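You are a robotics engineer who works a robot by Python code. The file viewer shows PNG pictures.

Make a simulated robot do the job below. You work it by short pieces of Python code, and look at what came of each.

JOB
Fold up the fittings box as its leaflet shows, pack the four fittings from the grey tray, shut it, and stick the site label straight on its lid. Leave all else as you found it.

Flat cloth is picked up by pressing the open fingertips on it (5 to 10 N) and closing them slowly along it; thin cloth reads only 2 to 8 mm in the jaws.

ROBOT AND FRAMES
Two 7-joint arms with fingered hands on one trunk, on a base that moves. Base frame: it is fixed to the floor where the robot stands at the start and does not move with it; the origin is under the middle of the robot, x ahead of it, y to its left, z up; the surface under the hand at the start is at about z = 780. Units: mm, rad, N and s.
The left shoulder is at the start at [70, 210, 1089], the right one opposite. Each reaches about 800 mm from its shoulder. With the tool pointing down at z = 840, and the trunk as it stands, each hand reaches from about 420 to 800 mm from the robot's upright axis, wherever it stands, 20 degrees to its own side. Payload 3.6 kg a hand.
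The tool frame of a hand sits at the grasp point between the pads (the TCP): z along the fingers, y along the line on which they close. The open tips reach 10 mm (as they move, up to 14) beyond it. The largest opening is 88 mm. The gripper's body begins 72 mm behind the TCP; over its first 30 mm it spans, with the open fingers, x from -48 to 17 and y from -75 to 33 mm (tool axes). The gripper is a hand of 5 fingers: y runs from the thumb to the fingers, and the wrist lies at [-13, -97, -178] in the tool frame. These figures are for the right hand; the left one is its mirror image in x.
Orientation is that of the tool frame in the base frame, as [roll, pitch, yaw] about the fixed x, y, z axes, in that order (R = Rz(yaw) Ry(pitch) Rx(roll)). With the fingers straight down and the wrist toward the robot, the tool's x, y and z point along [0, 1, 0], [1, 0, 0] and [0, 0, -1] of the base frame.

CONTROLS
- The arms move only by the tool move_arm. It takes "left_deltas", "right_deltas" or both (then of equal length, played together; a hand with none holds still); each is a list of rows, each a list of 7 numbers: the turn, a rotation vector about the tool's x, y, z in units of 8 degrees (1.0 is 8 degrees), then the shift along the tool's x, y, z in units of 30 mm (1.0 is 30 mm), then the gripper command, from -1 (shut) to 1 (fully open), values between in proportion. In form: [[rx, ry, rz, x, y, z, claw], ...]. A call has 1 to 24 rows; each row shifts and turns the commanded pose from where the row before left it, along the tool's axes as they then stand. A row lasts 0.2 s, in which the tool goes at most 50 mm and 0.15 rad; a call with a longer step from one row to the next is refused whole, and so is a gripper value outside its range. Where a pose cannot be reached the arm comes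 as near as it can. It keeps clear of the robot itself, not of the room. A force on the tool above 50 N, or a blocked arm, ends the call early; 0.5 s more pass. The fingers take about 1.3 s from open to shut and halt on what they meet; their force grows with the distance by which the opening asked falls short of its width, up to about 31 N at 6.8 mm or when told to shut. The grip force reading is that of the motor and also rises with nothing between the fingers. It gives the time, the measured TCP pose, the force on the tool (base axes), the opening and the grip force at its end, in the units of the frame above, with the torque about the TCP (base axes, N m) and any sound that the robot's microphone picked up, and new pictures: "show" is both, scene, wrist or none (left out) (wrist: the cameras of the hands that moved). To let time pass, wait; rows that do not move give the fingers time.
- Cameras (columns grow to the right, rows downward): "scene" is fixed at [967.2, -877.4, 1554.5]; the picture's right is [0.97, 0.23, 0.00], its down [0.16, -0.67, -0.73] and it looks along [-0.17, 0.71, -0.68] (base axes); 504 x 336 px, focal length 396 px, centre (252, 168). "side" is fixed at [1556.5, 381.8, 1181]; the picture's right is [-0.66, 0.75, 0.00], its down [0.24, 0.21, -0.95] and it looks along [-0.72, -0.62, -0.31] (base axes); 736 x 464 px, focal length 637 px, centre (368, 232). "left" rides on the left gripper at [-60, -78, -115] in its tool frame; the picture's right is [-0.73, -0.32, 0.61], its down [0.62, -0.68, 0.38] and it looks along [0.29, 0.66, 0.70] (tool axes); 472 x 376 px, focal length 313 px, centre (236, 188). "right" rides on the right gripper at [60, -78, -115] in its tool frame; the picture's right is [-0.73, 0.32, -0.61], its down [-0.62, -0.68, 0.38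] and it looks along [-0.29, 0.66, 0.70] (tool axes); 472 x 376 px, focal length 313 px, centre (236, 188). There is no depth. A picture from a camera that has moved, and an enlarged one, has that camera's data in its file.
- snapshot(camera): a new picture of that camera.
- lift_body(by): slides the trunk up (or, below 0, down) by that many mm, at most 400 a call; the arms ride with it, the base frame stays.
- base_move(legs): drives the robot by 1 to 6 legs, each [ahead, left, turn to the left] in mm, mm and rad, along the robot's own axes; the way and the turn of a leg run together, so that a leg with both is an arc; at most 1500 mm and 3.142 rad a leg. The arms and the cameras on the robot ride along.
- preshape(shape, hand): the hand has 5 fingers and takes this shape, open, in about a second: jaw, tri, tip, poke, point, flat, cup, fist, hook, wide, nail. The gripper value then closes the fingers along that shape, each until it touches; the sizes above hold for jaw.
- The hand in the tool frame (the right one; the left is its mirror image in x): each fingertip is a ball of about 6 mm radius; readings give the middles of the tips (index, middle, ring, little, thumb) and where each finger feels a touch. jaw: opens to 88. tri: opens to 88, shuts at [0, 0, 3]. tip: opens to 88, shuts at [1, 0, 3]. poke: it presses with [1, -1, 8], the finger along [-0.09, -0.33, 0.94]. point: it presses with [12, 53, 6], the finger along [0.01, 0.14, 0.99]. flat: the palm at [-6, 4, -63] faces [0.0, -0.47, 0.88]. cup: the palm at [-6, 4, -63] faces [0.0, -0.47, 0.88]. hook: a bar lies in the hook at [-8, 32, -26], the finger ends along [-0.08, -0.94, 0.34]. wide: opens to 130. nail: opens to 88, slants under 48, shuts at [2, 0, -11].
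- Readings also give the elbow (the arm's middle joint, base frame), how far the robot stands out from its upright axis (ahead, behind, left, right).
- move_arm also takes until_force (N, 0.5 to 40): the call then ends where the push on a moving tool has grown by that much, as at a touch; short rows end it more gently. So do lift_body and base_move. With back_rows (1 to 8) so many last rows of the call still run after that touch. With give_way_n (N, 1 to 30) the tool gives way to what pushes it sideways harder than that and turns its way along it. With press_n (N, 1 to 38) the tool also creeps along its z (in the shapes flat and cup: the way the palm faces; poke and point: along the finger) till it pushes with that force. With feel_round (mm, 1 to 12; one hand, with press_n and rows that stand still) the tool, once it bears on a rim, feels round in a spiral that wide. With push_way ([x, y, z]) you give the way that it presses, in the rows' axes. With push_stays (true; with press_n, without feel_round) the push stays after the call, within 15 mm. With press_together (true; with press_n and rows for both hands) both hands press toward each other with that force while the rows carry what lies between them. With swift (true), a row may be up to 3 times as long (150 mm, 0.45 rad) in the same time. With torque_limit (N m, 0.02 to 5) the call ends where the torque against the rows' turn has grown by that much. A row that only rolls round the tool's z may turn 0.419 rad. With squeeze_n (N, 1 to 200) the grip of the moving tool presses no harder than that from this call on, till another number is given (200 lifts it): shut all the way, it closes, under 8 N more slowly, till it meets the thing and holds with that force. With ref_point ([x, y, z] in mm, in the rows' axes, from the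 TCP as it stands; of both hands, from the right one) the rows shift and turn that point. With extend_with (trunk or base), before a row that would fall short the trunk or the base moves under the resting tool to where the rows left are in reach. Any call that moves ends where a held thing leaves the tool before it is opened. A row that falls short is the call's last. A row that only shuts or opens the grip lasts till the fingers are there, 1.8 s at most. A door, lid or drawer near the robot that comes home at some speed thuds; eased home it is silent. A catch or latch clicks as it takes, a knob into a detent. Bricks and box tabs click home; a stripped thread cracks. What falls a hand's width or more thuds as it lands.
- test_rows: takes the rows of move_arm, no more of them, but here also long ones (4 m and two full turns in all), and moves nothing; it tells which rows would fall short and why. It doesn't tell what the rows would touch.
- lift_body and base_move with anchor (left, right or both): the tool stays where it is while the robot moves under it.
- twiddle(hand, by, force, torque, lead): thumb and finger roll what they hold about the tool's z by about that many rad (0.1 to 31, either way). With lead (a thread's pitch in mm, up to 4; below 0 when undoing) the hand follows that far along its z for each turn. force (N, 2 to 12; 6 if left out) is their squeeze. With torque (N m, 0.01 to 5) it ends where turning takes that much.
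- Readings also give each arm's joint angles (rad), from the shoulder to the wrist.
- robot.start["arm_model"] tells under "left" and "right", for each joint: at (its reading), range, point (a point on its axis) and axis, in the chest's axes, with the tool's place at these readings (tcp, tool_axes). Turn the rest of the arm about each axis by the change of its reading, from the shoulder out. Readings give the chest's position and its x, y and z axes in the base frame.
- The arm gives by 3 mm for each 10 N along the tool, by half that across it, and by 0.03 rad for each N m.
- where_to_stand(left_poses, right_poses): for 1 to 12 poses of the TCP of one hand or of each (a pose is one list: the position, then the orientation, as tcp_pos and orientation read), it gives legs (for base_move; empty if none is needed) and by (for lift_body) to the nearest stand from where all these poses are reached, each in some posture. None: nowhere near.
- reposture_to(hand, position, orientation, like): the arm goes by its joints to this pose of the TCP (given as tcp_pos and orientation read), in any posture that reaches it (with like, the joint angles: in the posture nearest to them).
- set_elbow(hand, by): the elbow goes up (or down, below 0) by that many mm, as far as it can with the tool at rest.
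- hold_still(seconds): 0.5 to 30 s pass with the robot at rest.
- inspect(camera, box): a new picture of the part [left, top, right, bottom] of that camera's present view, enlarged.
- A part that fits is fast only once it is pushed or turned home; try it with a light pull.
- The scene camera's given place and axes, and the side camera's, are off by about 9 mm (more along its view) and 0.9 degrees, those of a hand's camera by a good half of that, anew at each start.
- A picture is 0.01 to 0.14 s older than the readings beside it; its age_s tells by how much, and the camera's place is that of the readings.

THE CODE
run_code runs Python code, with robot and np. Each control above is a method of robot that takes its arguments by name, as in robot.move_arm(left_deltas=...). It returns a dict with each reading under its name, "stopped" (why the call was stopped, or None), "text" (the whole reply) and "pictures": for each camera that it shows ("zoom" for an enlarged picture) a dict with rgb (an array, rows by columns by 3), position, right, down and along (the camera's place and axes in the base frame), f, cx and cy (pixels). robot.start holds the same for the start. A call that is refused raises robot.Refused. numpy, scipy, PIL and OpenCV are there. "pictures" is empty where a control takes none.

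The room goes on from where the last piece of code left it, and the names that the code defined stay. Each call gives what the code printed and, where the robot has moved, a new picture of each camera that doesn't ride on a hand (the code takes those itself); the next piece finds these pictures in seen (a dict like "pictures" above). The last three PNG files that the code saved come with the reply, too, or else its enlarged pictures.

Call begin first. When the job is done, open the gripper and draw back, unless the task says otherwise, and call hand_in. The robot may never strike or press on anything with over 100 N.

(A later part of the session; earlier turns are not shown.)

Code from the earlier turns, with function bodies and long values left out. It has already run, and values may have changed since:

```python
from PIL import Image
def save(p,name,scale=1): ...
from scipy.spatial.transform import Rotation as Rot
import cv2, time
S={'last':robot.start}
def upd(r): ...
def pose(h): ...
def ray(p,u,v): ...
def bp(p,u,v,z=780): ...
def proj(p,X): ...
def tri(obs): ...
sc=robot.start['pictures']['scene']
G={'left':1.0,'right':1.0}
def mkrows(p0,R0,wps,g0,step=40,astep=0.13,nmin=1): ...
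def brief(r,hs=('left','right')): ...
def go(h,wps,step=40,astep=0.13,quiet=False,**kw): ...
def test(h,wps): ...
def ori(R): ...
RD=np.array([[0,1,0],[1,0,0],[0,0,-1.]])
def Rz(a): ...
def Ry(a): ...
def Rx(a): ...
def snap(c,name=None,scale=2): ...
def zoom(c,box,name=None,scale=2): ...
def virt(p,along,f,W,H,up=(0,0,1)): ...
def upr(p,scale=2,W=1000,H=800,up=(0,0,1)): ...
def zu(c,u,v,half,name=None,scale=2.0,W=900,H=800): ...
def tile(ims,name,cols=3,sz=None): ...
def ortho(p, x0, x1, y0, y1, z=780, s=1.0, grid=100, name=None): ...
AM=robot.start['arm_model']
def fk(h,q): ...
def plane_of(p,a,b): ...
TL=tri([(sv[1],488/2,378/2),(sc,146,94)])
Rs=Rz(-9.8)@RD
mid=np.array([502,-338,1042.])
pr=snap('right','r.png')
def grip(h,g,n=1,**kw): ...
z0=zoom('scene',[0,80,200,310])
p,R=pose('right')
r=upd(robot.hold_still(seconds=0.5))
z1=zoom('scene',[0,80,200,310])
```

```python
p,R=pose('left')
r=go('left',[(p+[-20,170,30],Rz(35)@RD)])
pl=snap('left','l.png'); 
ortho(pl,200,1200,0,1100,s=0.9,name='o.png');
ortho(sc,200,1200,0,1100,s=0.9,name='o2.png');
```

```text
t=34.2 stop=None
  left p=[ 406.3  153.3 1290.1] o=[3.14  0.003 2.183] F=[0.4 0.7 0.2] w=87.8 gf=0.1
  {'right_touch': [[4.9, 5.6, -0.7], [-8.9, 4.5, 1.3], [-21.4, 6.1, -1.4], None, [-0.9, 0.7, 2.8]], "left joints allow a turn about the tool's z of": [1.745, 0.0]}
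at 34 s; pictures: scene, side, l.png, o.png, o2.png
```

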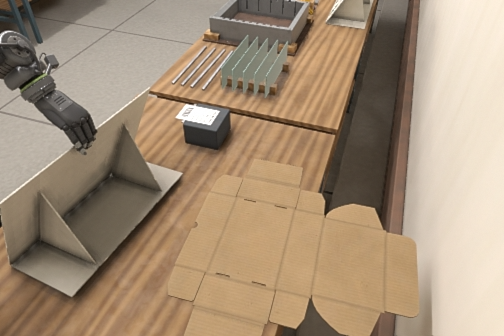

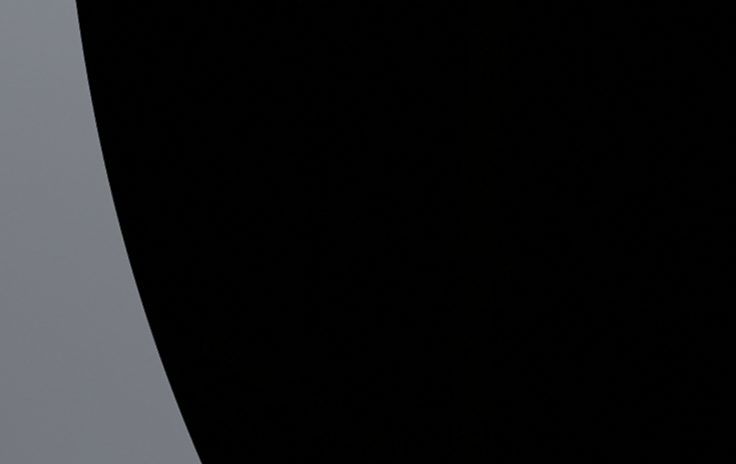

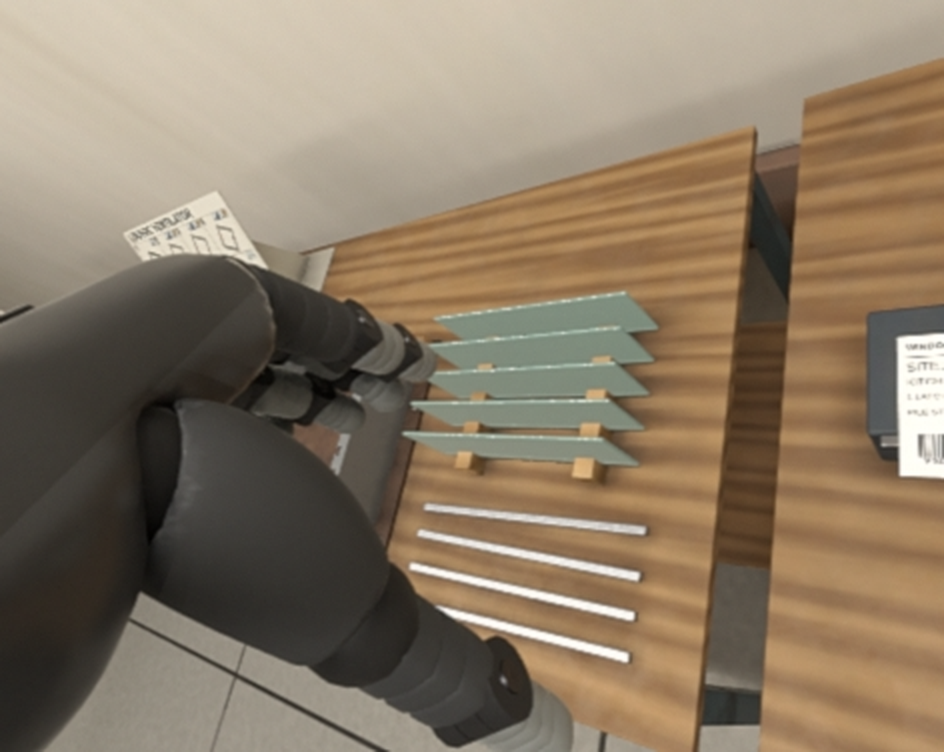

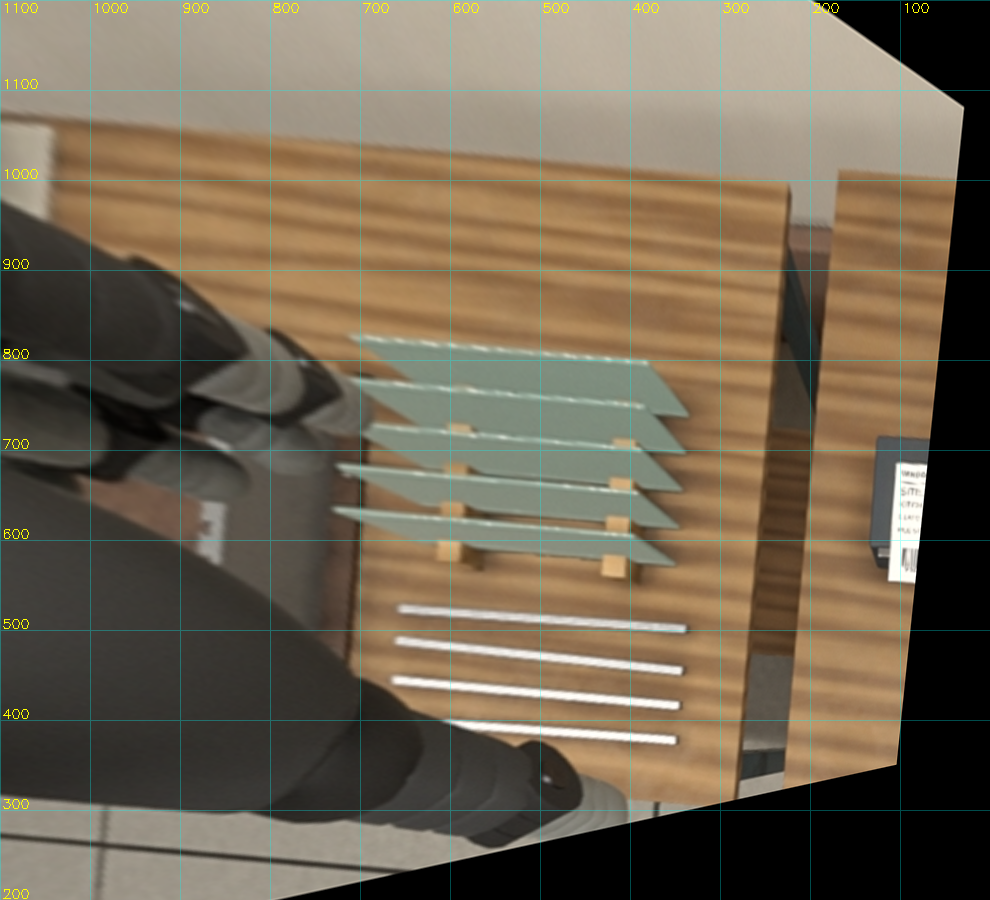

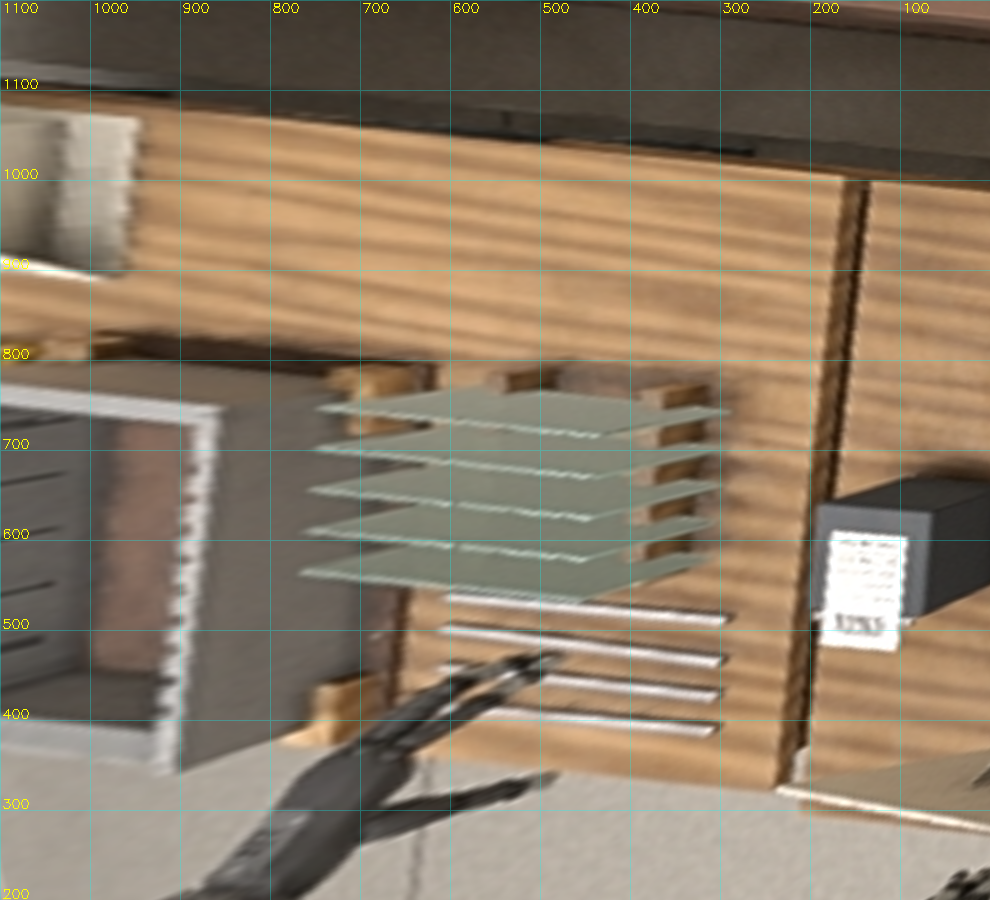

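```python
from scipy.optimize import least_squares
def chest():
    r=S['last'];return np.array(r['chest position']),np.array(r['chest axes']).T
def ik(h,p,R,c=None,C=None,q0=None,tries=1,margin=0.02):
    if c is None: c,C=chest()
    pc=C.T@(np.array(p)-c);Rc=C.T@R
    rg=np.array(AM[h]['range']);lo=rg[:,0]+margin;hi=rg[:,1]-margin
    if q0 is None: q0=np.array(S['last'][h+'_joint angles'])
    best=None
    for t in range(tries):
        qs=np.clip(q0 if t==0 else lo+(hi-lo)*np.random.rand(7),lo+1e-4,hi-1e-4)
        def f(q):
            a,b,_,_=fk(h,q)
            return np.r_[(a-pc),Rot.from_matrix(b@Rc.T).as_rotvec()*200,(q-qs)*0.3]
        s=least_squares(f,qs,bounds=(lo,hi),max_nfev=60)
        e=np.linalg.norm(s.fun[:6])
        if best is None or e<best[0]-0.2: best=(e,s.x)
        if e<0.5: break
    pts=fk(h,best[1])[2]@C.T+c
    return best[0],best[1],pts
t0=time.time()
for yaw,pt in [(84,(900,150,1030)),(-96,(900,50,1030))]:
    R=Rz(yaw)@RD
    r=robot.where_to_stand(right_poses=[list(map(float,pt))+ori(R)]); print(yaw,r['text'])
    for bx,by,hd in [(100,100,0),(100,250,0),(60,0,30),(60,-100,45),(100,400,-20)]:
        for zc in (1250,):
            e,q,pts=ik('right',pt,R,np.array([bx,by,zc]),Rz(hd),tries=2); print(yaw,bx,by,hd,zc,round(e,1),q,pts[3])
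print(time.time()-t0)
```

```text
84 legs: None
by: None
84 100 100 0 1250 111.2 [ 1.501 -0.14  -1.789  0.194  2.376 -0.864 -1.321] [ 465.918  -38.805 1223.732]
84 100 250 0 1250 96.7 [ 1.55   0.048 -2.228  0.195 -0.268  1.008  1.608] [ 474.398   48.379 1226.951]
84 60 0 30 1250 78.5 [ 1.498  0.318 -1.708  0.194  2.31  -0.935 -1.243] [ 516.676  -57.758 1225.203]
84 60 -100 45 1250 68.8 [ 1.486  0.494 -1.638  0.194  2.233 -0.924 -1.156] [ 540.642  -85.743 1225.12 ]
84 100 400 -20 1250 158.6 [ 1.544 -0.132 -2.209  0.195 -0.285  0.915  1.438] [ 395.566  136.786 1225.75 ]
-96 legs: None
by: None
-96 100 100 0 1250 123.6 [ 1.517 -0.239 -1.774  0.194  1.147 -1.388  2.107] [ 457.866   -9.477 1229.622]
-96 100 250 0 1250 98.3 [ 1.513 -0.045 -1.756  0.194  1.097 -1.366  1.944] [ 471.666   82.537 1228.195]
-96 60 0 30 1250 97.0 [ 1.599  0.186 -2.546  0.244  1.961 -1.394  2.178] [ 507.663  -30.642 1235.707]
-96 60 -100 45 1250 95.0 [ 1.626  0.389 -2.546  0.312  1.979 -1.394  2.274] [ 533.147  -66.488 1242.989]
-96 100 400 -20 1250 150.7 [ 1.458 -0.194 -1.404  0.194  0.673 -1.125  1.808] [ 397.775  161.309 1222.721]
2.6253015995025635
at 34 s; pictures: scene, side
```

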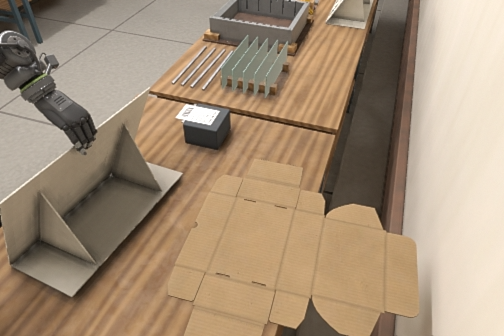

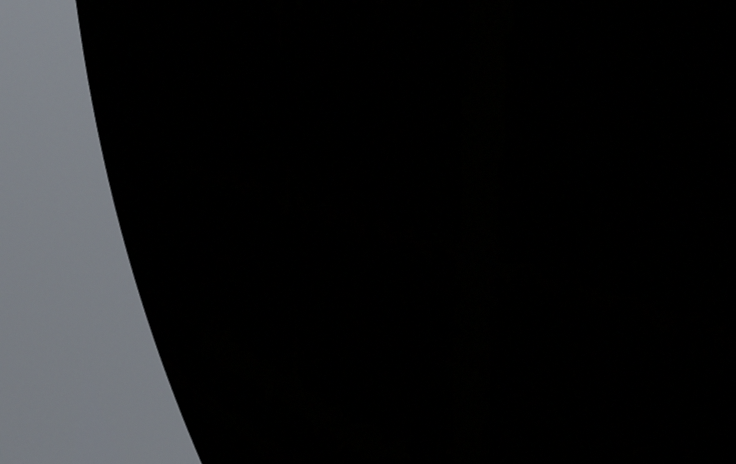

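```python
im=Image.fromarray(sc['rgb'][0:230,0:130]).resize((130*5,230*5),Image.BICUBIC); im=np.array(im); im=np.clip((im/255.)**0.6*255,0,255).astype(np.uint8); Image.fromarray(im).save('a.png')
def bpy(p,u,v,y):
    o,d=ray(p,u,v); return o+d*(y-o[1])/d[1]
for uv in [(29,92),(56.5,168),(62,25),(55,50),(22,110),(40,160),(8,110),(22,160)]:
    print(uv,[bpy(sc,*uv,y) for y in (-80,0,80)])
```

```text
(29, 92) [array([131.458, -80.   , 943.273]), array([ 47.611,   0.   , 881.951]), array([-36.235,  80.   , 820.629])]
(56.5, 168) [array([104.832, -80.   , 642.059]), array([ 18.314,   0.   , 550.517]), array([-68.204,  80.   , 458.976])]
(62, 25) [array([ 314.137,  -80.   , 1155.792]), array([ 248.618,    0.   , 1115.791]), array([ 183.099,   80.   , 1075.79 ])]
(55, 50) [array([ 268.907,  -80.   , 1086.554]), array([ 198.85 ,    0.   , 1039.606]), array([128.793,  80.   , 992.659])]
(22, 110) [array([ 77.065, -80.   , 873.123]), array([-12.239,   0.   , 804.764]), array([-101.543,   80.   ,  736.404])]
(40, 160) [array([ 52.623, -80.   , 667.616]), array([-39.133,   0.   , 578.638]), array([-130.889,   80.   ,  489.66 ])]
(8, 110) [array([ 25.229, -80.   , 864.919]), array([-69.275,   0.   , 795.736]), array([-163.779,   80.   ,  726.553])]
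(22, 160) [array([-23.02, -80.  , 652.12]), array([-122.365,    0.   ,  561.587]), array([-221.71 ,   80.   ,  471.055])]
at 34 s; pictures: a.png
```

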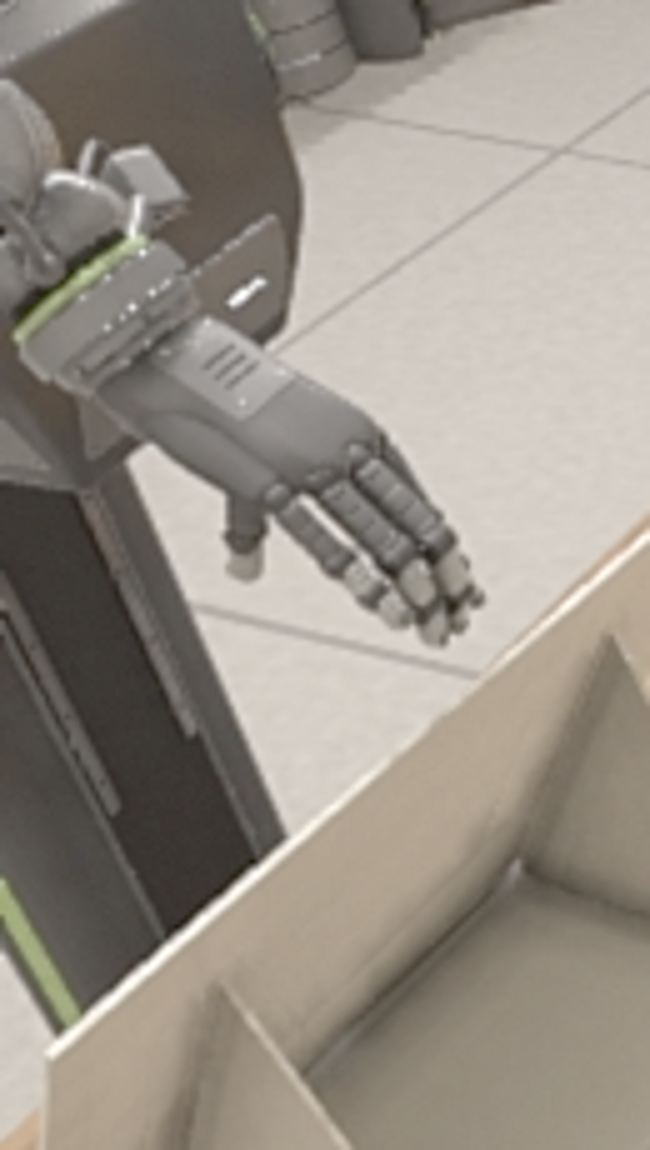

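```python
STAND_TCP0=np.array([490.4,-337.5,1030.0])
go('left',[(np.array([420,0,1260]),RD)],quiet=True)
r=grip('right',-1,1,squeeze_n=20)
p,R=pose('right')
r=go('right',[(p+[-20,0,50],R)],step=6)
r=upd(robot.hold_still(seconds=1)); brief(r,('right',))
pr=snap('right','r.png')
pl=snap('left','l.png')
```

```text
t=39.6 stop=None
  right p=[ 469.4 -339.3 1089. ] o=[ 3.141 -0.001  1.397] F=[ 0.4  0.2 -2.9] w=4.7 gf=20.0
  {'right_touch': [[4.7, 6.2, 1.1], [-8.7, 2.9, 2.4], None, None, [-0.1, 1.8, 2.1]], "right joints allow a turn about the tool's z of": [1.396, -0.873]}
t=40.6 stop=None
  right p=[ 470.  -338.3 1087.7] o=[ 3.141 -0.001  1.397] F=[ 0.1 -0.1 -3.1] w=3.9 gf=19.9
  {'left_mean force': [-0.25, -0.11, 0.02], 'right_mean force': [0.08, 0.1, -2.69], 'right_touch': [[5.4, 4.7, 0.4], [-8.3, 3.1, 2.2], None, None, [0.3, 0.3, 2.5]]}
at 41 s; pictures: scene, side, r.png, l.png
```

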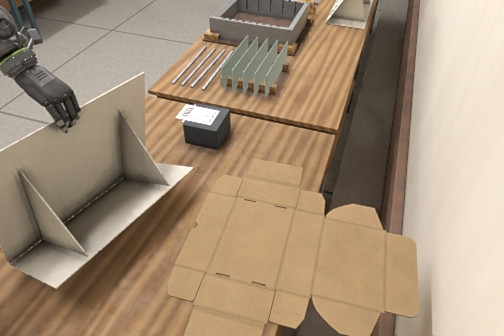

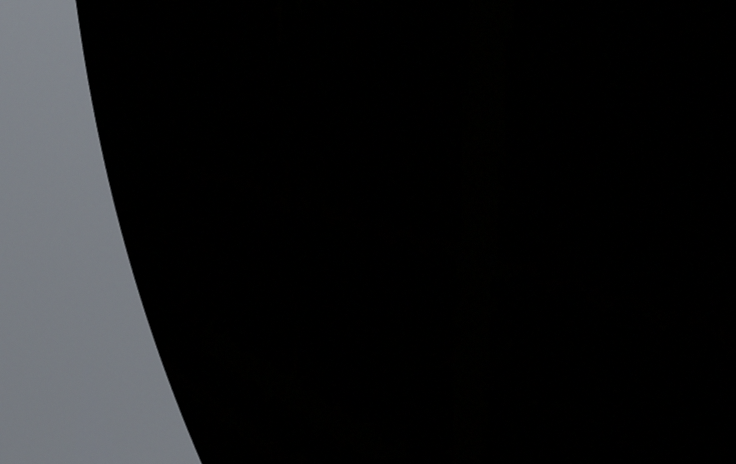

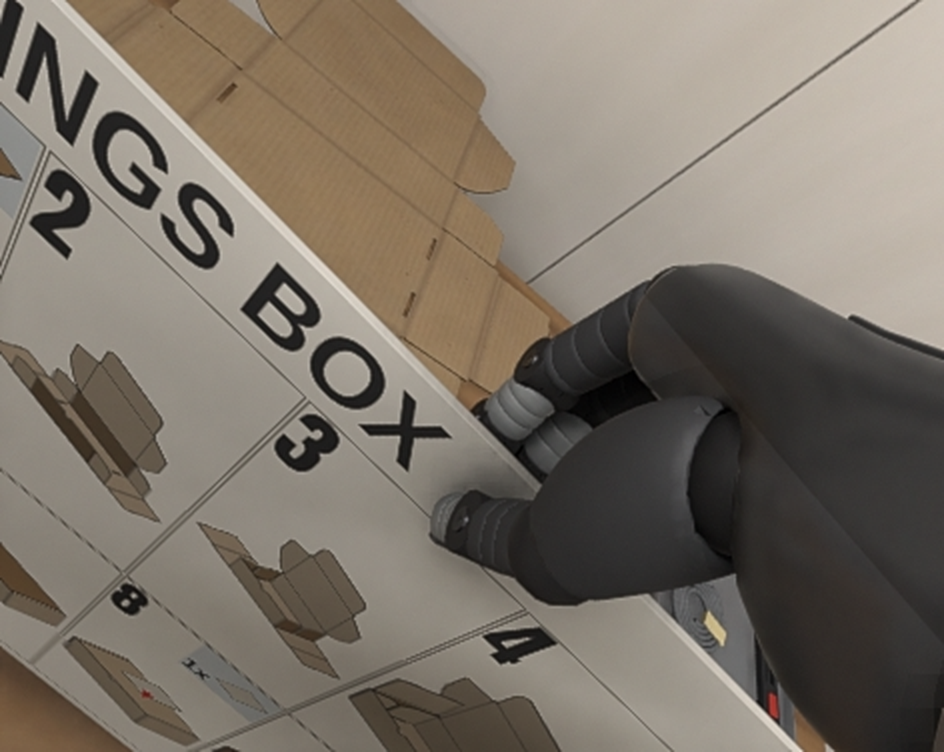

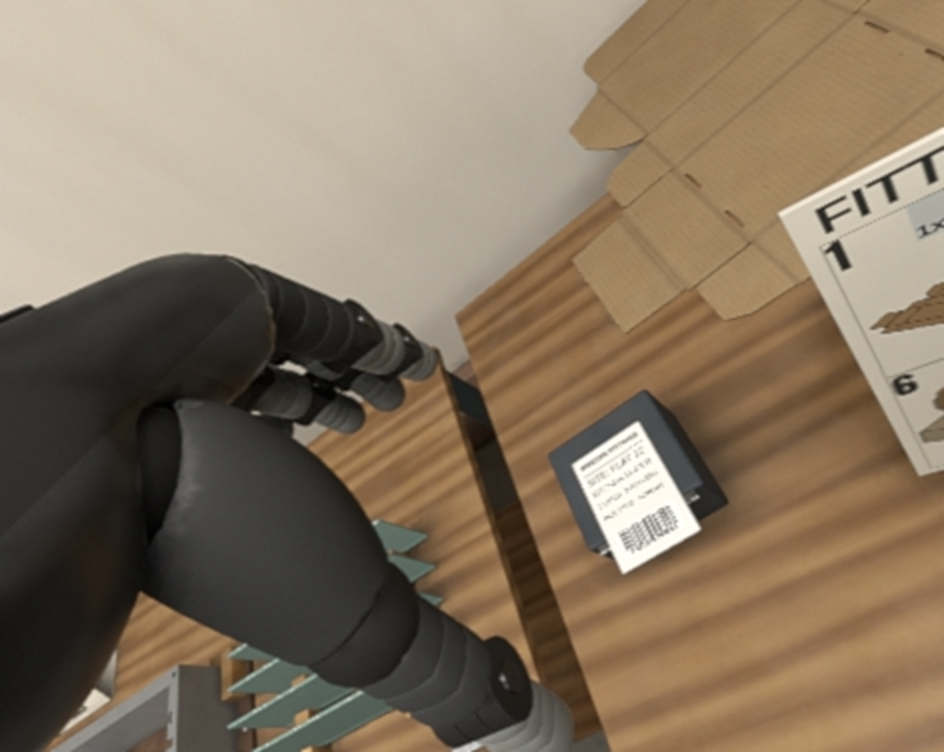

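```python
sm=dict(BL=(0,210,0),BR=(0,-210,0),TL=(144,210,262),TR=(144,-210,262),RL=(187,210,2),RR=(187,-210,2))
def fitpose(model,obs,x0):
    def f(x):
        R=Rot.from_euler('xyz',x[3:]).as_matrix()
        return np.concatenate([proj(p,R@np.array(model[k])+x[:3])-np.array([u,v]) for p,k,u,v in obs])
    s=least_squares(f,x0,x_scale=[100,100,100,1,1,1]); return s.x,s.fun
x,res=fitpose(sm,[(sc,'BR',7,266),(sc,'RR',74,298),(sc,'RL',175,173),(sc,'TL',146,94),(sc,'TR',8,211)],[357,-317,780,0,0,-0.17]); print(x[:3],np.degrees(x[3:]),res)
s2=seen['scene']
x,res=fitpose(sm,[(s2,'BR',8,262),(s2,'RR',52,288),(s2,'RL',192,167),(s2,'TL',143,72),(pl,'TL',389.5,106.5),(pl,'BL',460,238)],[357,-317,780,0,0,-0.17]); print(x[:3],np.degrees(x[3:]),res)
R=Rot.from_euler('xyz',x[3:]).as_matrix()
for k in sm: print(k,R@np.array(sm[k])+x[:3])
```

```text
[ 343.174 -304.47   764.481] [-0.532  0.504 -9.997] [ 1.026  1.376 -1.683 -1.201 -0.482  0.807  0.582 -1.441  0.459  0.456]
[ 417.029 -322.1    811.745] [ -2.755 -17.736 -19.86 ] [ 1.707 -2.697  0.588 -2.968  4.017 -0.122  5.799 -1.995  4.294  0.167  2.331 -0.073]
BL [ 491.179 -125.862  802.133]
BR [ 342.879 -518.338  821.357]
TL [ 549.475 -133.531 1095.258]
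TR [ 401.176 -526.008 1114.483]
RL [ 658.158 -186.072  861.001]
RR [ 509.859 -578.549  880.226]
at 41 s; pictures: none, as the robot has not moved
```

```python
p,R=pose('right')
r=go('right',[(p+[0,-30,0],Rz(14)@R)],step=8,astep=0.03)
r=upd(robot.base_move(legs=[[-140,-270,0]],until_force=10)); brief(r); print(r['robot x, y, heading'],r['stands out'])
p,R=pose('right')
go('left',[(np.array([270,-420,1260]),Rz(-45)@RD)],quiet=True)
pl=snap('left','l.png'); pr=snap('right','r.png')
```

```text
t=42.7 stop=None
  right p=[ 470.9 -366.2 1090.2] o=[ 3.139 -0.001  1.647] F=[ 0.6  0.  -3.2] w=4.1 gf=20.4
  {'right_touch': [[6.1, 5.5, 1.7], [-7.6, 2.8, 2.5], None, None, [0.2, 1.5, 2.6]], "right joints allow a turn about the tool's z of": [1.571, -0.524]}
t=49.4 stop=None
  left p=[ 282.1 -266.2 1259.6] o=[-3.136  0.004  1.573] F=[ 0.1 -0.7 -0.3] w=87.8 gf=0.1
  right p=[ 334.1 -635.2 1090.4] o=[3.137 0.001 1.651] F=[-0.5 -0.2 -1.8] w=4.1 gf=19.8
  {'right_touch': [[5.5, 4.7, 1.0], [-8.3, 3.1, 1.7], None, None, [0.2, 0.7, 2.0]]}
[-221.3, -516.8, 0.001] [597.0, 267.0, 545.0, 441.0]
at 52 s; pictures: scene, side, l.png, r.png
```

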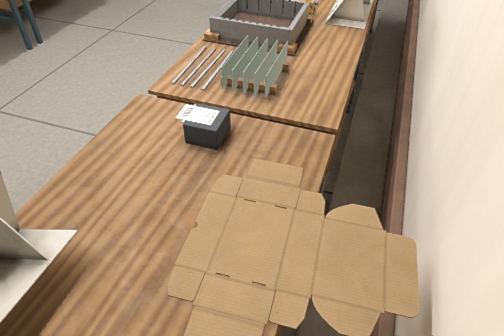

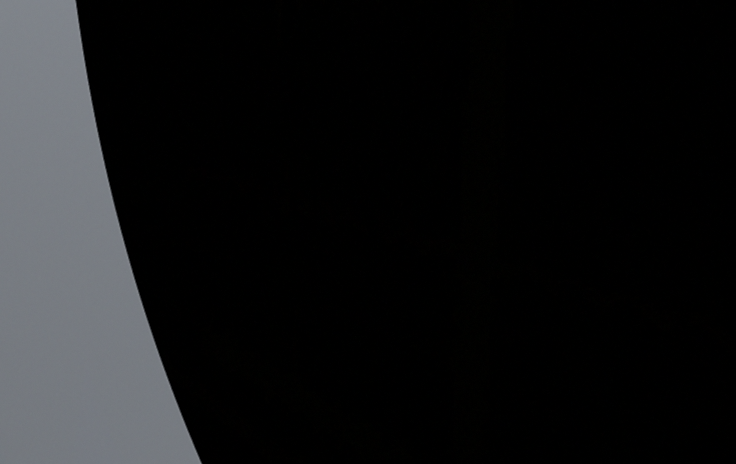

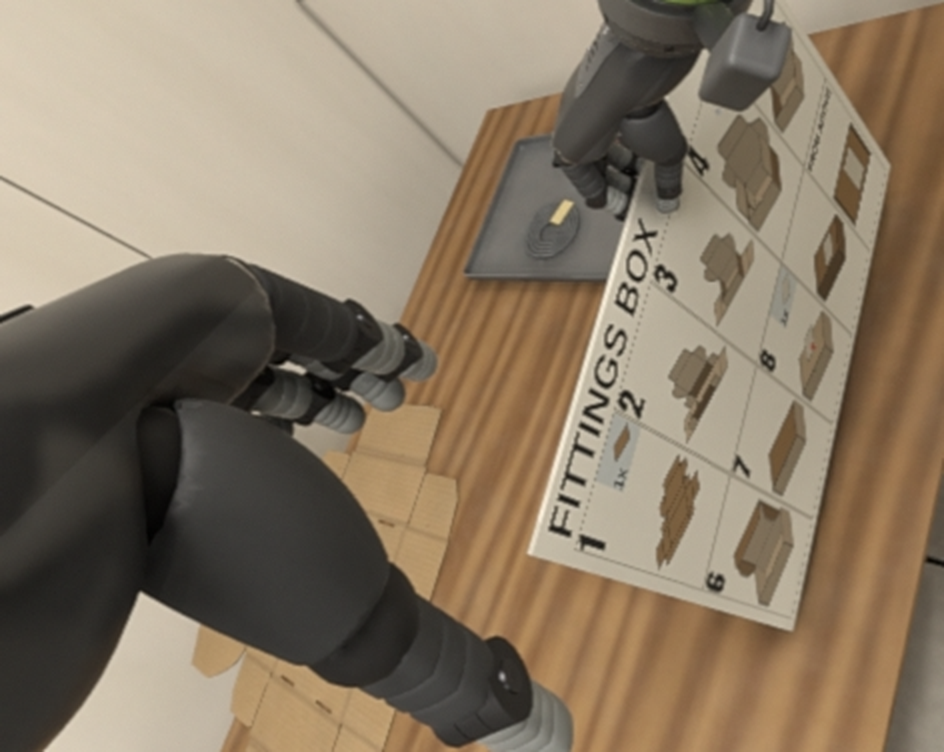

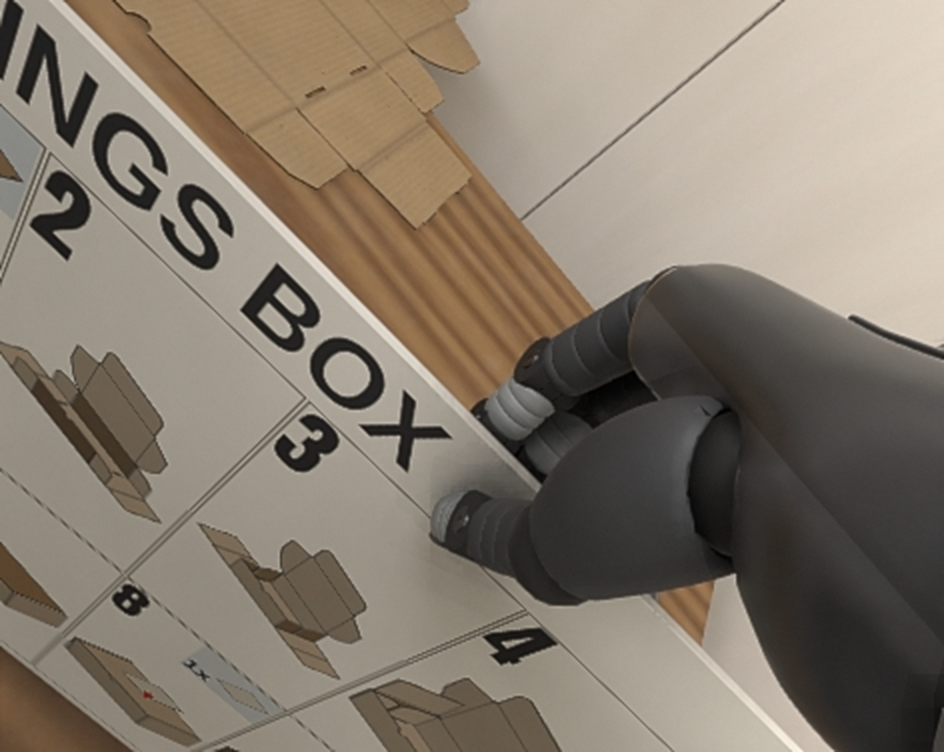

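```python
p,R=pose('right')
r=go('right',[(np.array([282,-850,1090]),R)],step=12)
r=go('right',[(np.array([282,-850,1060]),R)],step=4,until_force=2.5)
r=upd(robot.hold_still(seconds=0.6)); brief(r,('right',)); print(r['stands out'],r['right_elbow'])
go('left',[(np.array([230,-520,1260]),Rz(-55)@RD)],quiet=True)
pl=snap('left','l.png')
```

```text
t=56.9 stop=None
  right p=[ 279.9 -847.2 1088.6] o=[3.137 0.001 1.651] F=[-0.1  0.5 -2. ] w=4.3 gf=19.7
  {'right_touch': [[5.3, 4.8, 0.9], [-8.1, 3.4, 2.0], None, None, [-0.2, 0.4, 1.6]], "right joints allow a turn about the tool's z of": [1.745, -1.92]}
t=58.9 stop=None
  right p=[ 283.7 -849.9 1061.3] o=[ 3.137 -0.001  1.651] F=[ 0.8  0.2 -1.4] w=4.4 gf=19.7
  {'right_touch': [[4.4, 4.7, 1.0], [-7.1, 3.6, 2.2], None, None, [-1.3, 1.3, 2.7]], "right joints allow a turn about the tool's z of": [1.92, -0.349]}
t=59.5 stop=None
  right p=[ 283.6 -849.9 1061.3] o=[ 3.137 -0.001  1.651] F=[ 0.8  1.4 -0.2] w=4.4 gf=19.6
  {'left_mean force': [-0.28, -0.15, -0.05], 'right_mean force': [0.22, 0.04, -0.66], 'right_touch': [[4.6, 5.0, 0.7], [-7.4, 3.0, 2.6], None, None, [-1.0, 1.1, 2.1]]}
[558.0, 267.0, 486.0, 572.0] [-48.5, -1016.0, 1345.4]
at 61 s; pictures: scene, side, l.png
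```

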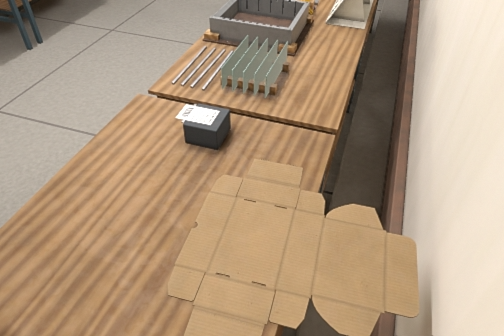

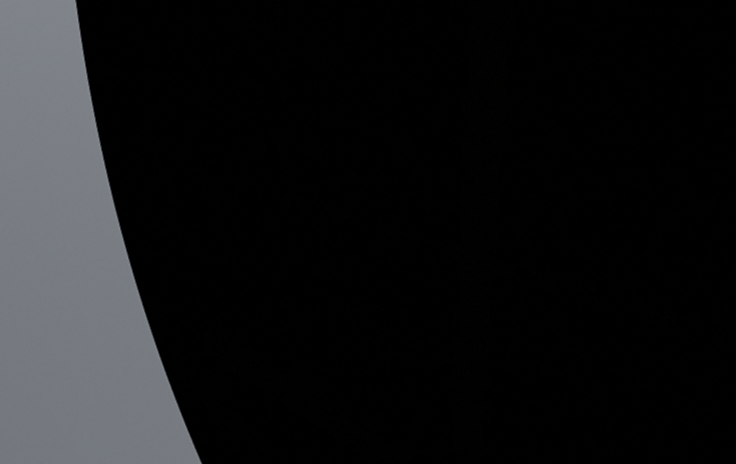

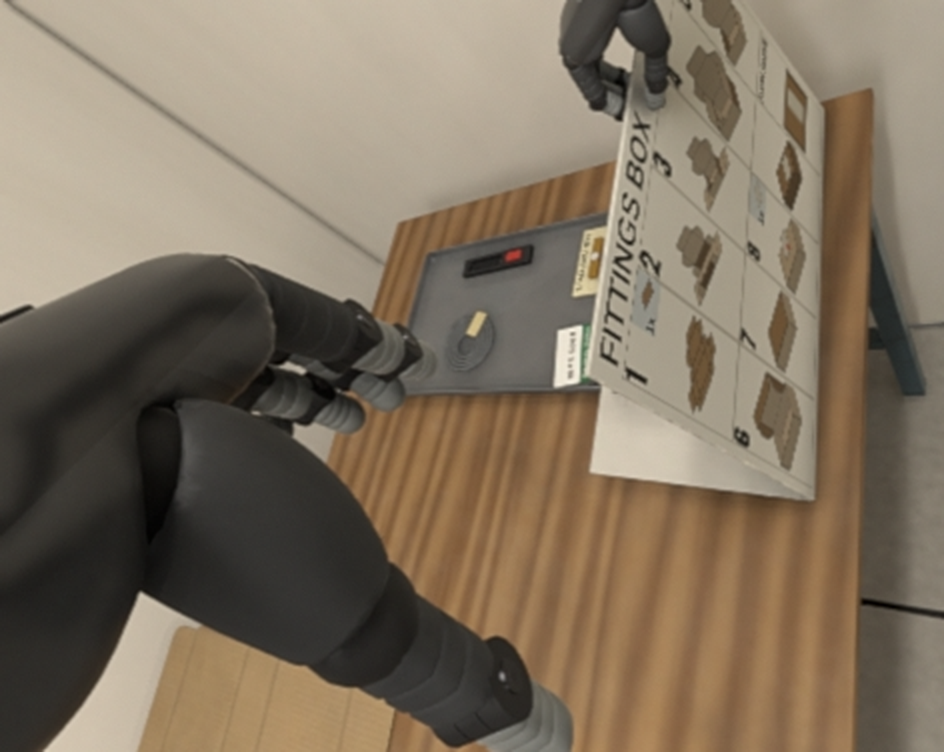

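```python
print('wall foot',bp(pl,465,162,0),'leg',bp(pl,457,197,0))
print('BL',bp(pl,407.5,250),'table corner',bp(pl,436.5,44.5),'edge',bp(pl,429,370),'tray edge',bp(pl,300,196,795),'far corner',bp(pl,200,111))
pl_w=pl
zoom('left',[330,0,472,220],'a.png')
ortho(pl,100,1000,-1200,-400,s=1,name='o.png');
```

```text
wall foot [  188.092 -1172.014     0.   ] leg [  226.51  -1027.438     0.   ]
BL [ 254.182 -633.546  780.   ] table corner [  182.249 -1064.216   780.   ] edge [ 233.31  -455.727  780.   ] tray edge [ 460.708 -749.834  795.   ] far corner [  894.385 -1127.673   780.   ]
at 61 s; pictures: a.png, o.png
```

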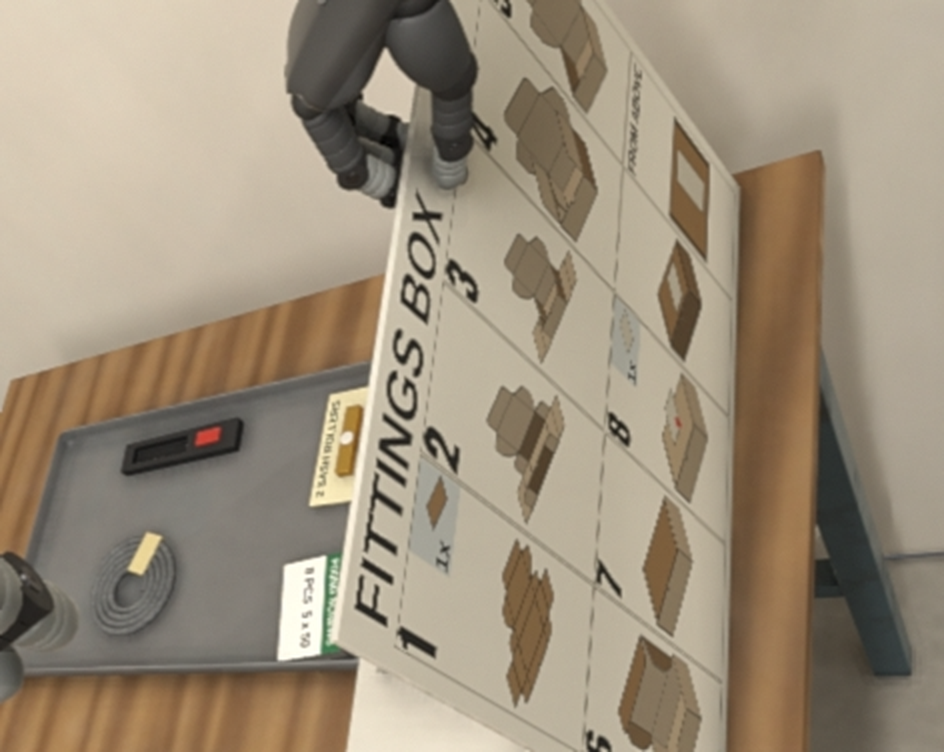

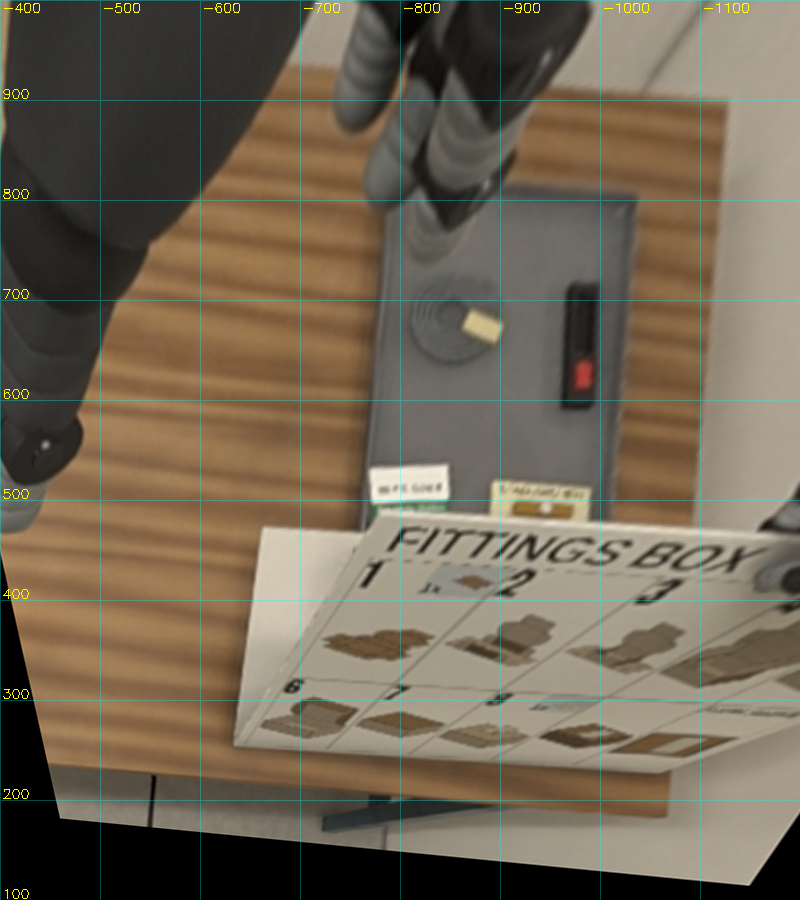

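```python
p,R=pose('right')
d=np.array([np.cos(np.radians(-4)),np.sin(np.radians(-4)),0])
rho=284; a0=np.radians(11)
B=p-d*rho*np.sin(a0)-np.array([0,0,rho*np.cos(a0)]); print(B)
grip('right',-1,1,squeeze_n=10)
wps=[(B+d*(rho*np.sin(a)-3)+[0,0,rho*np.cos(a)],R) for a in np.radians([13,15,17,19,21,23,25,26.5,28])]
r=go('right',wps,step=10,until_force=6)
r=upd(robot.hold_still(seconds=0.6)); brief(r,('right',))
pl=snap('left','l.png')
```

```text
[ 228.842 -847.72   781.418]
t=65.1 stop=None
  right p=[ 358.7 -858.  1033.6] o=[ 3.14  -0.003  1.654] F=[ 2.5 -0.3  1.9] w=6.6 gf=10.3
  {'right_touch': [[6.5, 7.3, 0.0], [-9.1, 4.3, 0.8], [-23.3, 4.6, -1.8], None, [-0.7, 1.1, 2.6]], "right joints allow a turn about the tool's z of": [1.92, -0.175]}
t=65.7 stop=None
  right p=[ 358.7 -858.  1033.6] o=[ 3.14  -0.003  1.653] F=[ 1.6 -0.9  1.3] w=6.6 gf=9.5
  {'left_mean force': [0.06, 0.4, -0.04], 'right_mean force': [1.38, -0.16, 1.44], 'right_touch': [[5.6, 7.8, 0.2], [-8.9, 4.7, 1.2], [-22.2, 4.1, -1.9], None, [-1.9, 1.2, 2.9]]}
at 66 s; pictures: scene, side, l.png
```

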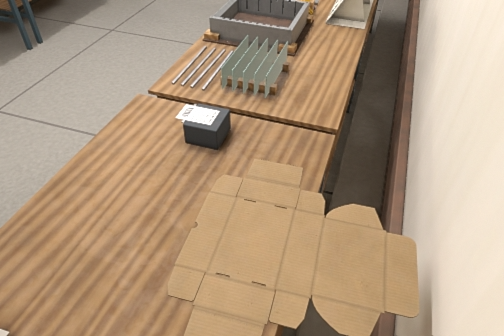

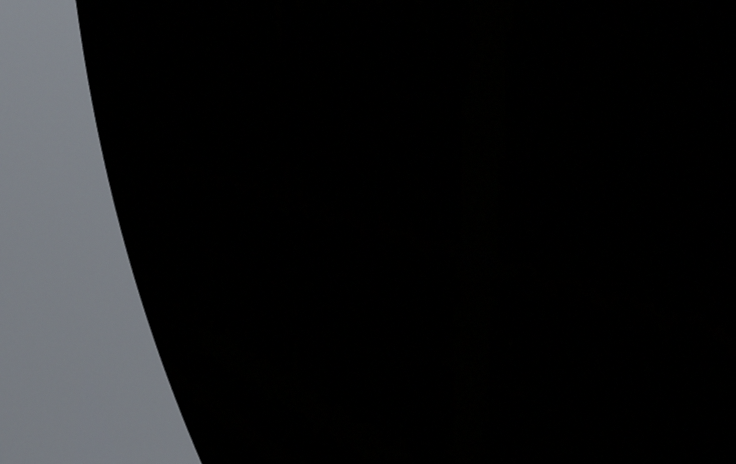

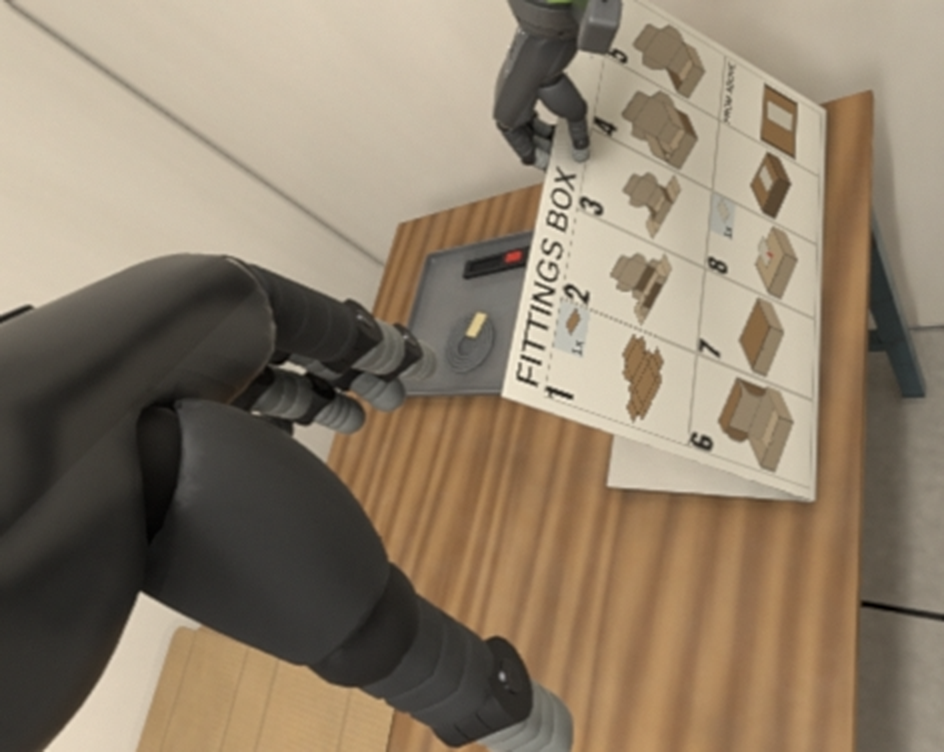

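```python
grip('right',0.3,1,squeeze_n=200)
p,R=pose('right'); STAND_TCP1=p.copy(); STAND_R1=R.copy()
r=go('right',[(p+[0,0,90],R),(np.array([330,-720,1180]),RD,1)],step=25)
pl=snap('left','l.png')
go('left',[(np.array([250,-330,1200]),RD)],quiet=True)
r=upd(robot.base_move(legs=[[0,220,0],[300,0,0]])); brief(r); print(r['robot x, y, heading'],r['stands out'])
pr=snap('right','r.png')
```

```text
t=71.5 stop=None
  right p=[ 332.1 -718.3 1174.9] o=[3.14  0.001 1.57 ] F=[-0.8 -1.4 -0.1] w=81.5 gf=0.0
  {"right joints allow a turn about the tool's z of": [1.396, -1.92]}
t=78.9 stop=None
  left p=[ 545.1 -106.9 1199.8] o=[-3.141 -0.005  1.572] F=[ 0.5 -1.2  0.2] w=87.8 gf=0.0
  right p=[ 627.5 -496.2 1177. ] o=[3.138 0.001 1.57 ] F=[ 0.  -0.3  0.5] w=81.5 gf=0.1
[77.4, -292.7, 0.001] [612.0, 267.0, 520.0, 512.0]
at 80 s; pictures: scene, side, l.png, r.png
```

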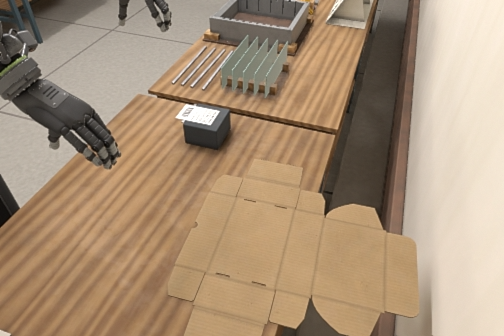

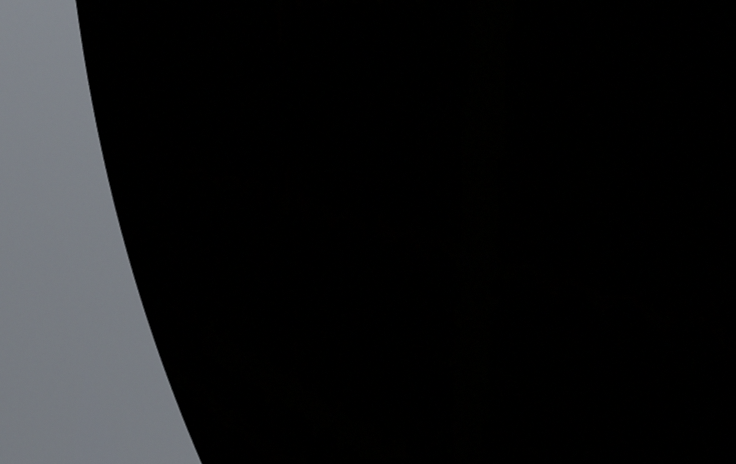

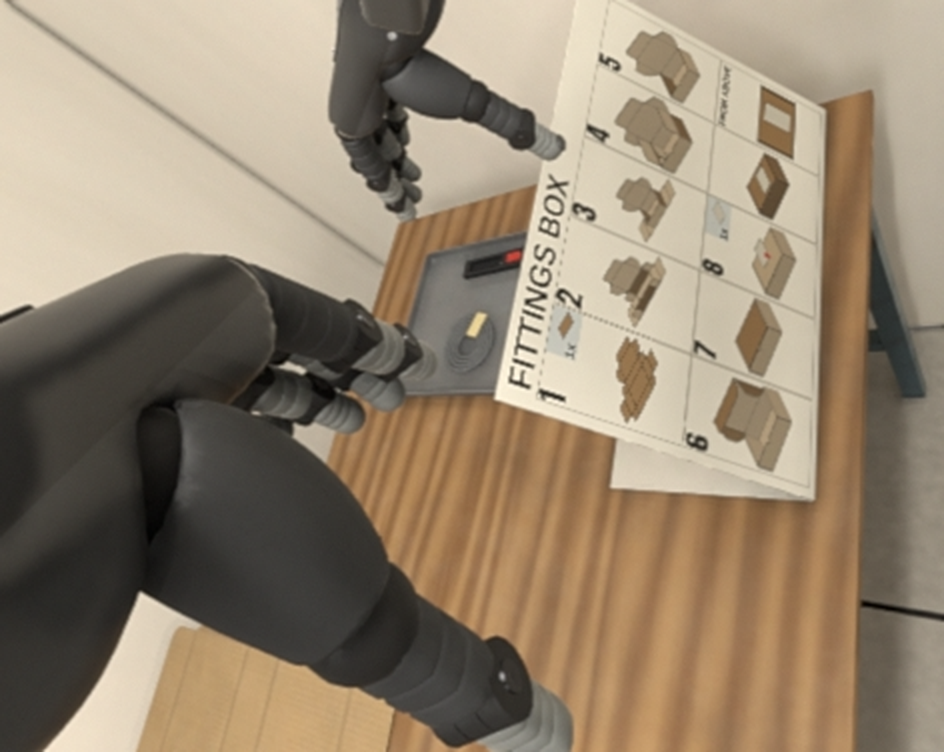

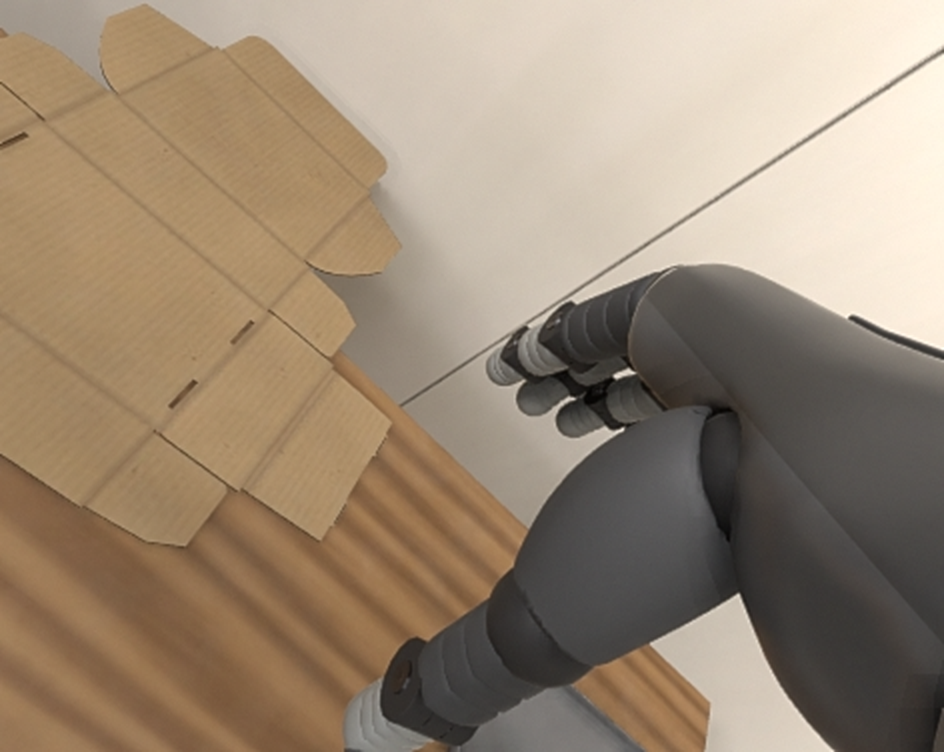

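```python
r=upd(robot.lift_body(by=-110)); brief(r)
def campose(p,h):
    tp,R=pose(h)
    return R.T@(np.array(p['position'])-tp),R.T@np.array([p['right'],p['down'],p['along']]).T
CAM0={}
for h in ('left','right'):
    p=snap(h); CAM0[h]=campose(p,h); print(CAM0[h],p['f'],p['cx'],p['cy'])
def simcam(h,tp,R):
    t,Rc=CAM0[h];M=R@Rc
    return dict(position=tp+R@t,right=M[:,0],down=M[:,1],along=M[:,2],f=313,cx=236,cy=188)
def free_px(h,uv):
    u,v=uv
    if h=='left': u=472-u
    if u<12 or v<12 or u>460 or v>364: return False
    return v<120 or (u<230 and v<300) or u<160
slots=np.array([[808,-191,782],[888,-194,782],[800,-424,782],[882,-428,782.]])
rng=np.random.default_rng(1)
VP={}
for h,sg in (('right',1),('left',-1)):
    L=[]
    for yaw in (-30,-15,0,15,30,45,55):
        for t in range(3000):
            R=Rz(sg*yaw)@Ry(rng.uniform(-20,12))@Rx(rng.uniform(-15,15))@RD
            tp=np.array([rng.uniform(560,820),-310-sg*rng.uniform(-100,200),rng.uniform(900,1120)])
            c=simcam(h,tp,R)
            if all(free_px(h,proj(c,s)) for s in slots):
                e,q,pts=ik(h,tp,R,margin=0.1)
                if e<0.5: L.append((tp,R)); print(h,yaw,tp,t); break
    VP[h]=L
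```

```text
t=83.4 stop=None
  left p=[ 547.  -106.3 1089.3] o=[-3.137 -0.005  1.572] F=[-0.6 -0.1  0.1] w=87.8 gf=0.0
  right p=[ 629.3 -495.7 1066.2] o=[3.14  0.001 1.57 ] F=[1.1 0.1 0.1] w=81.5 gf=0.1
(array([ -60.123,  -78.209, -116.544]), array([[-0.728,  0.622,  0.29 ],
       [-0.321, -0.682,  0.657],
       [ 0.606,  0.385,  0.696]])) 313.1 236.0 188.0
(array([  57.925,  -77.966, -113.182]), array([[-0.725, -0.624, -0.291],
       [ 0.324, -0.682,  0.655],
       [-0.607,  0.381,  0.697]])) 313.1 236.0 188.0
right -30 [ 631.992 -258.196 1113.384] 5
right -15 [ 602.772 -322.544  969.682] 11
right 0 [ 612.843 -295.142  969.109] 7
right 15 [ 662.048 -279.57  1085.07 ] 5
right 30 [ 765.831 -391.541 1089.479] 8
right 45 [ 608.566 -412.407 1025.524] 2
right 55 [ 648.191 -472.332  992.126] 10
left -30 [ 569.78  -379.268 1015.263] 68
left -15 [ 631.07  -307.027 1118.571] 15
left 0 [ 579.503 -148.64  1091.044] 3
left 15 [ 588.538 -246.978 1037.408] 3
left 30 [ 610.341 -135.976 1113.821] 1
left 45 [ 630.664 -210.509 1103.752] 0
left 55 [ 743.484 -144.486 1066.366] 15
at 84 s; pictures: scene, side
```

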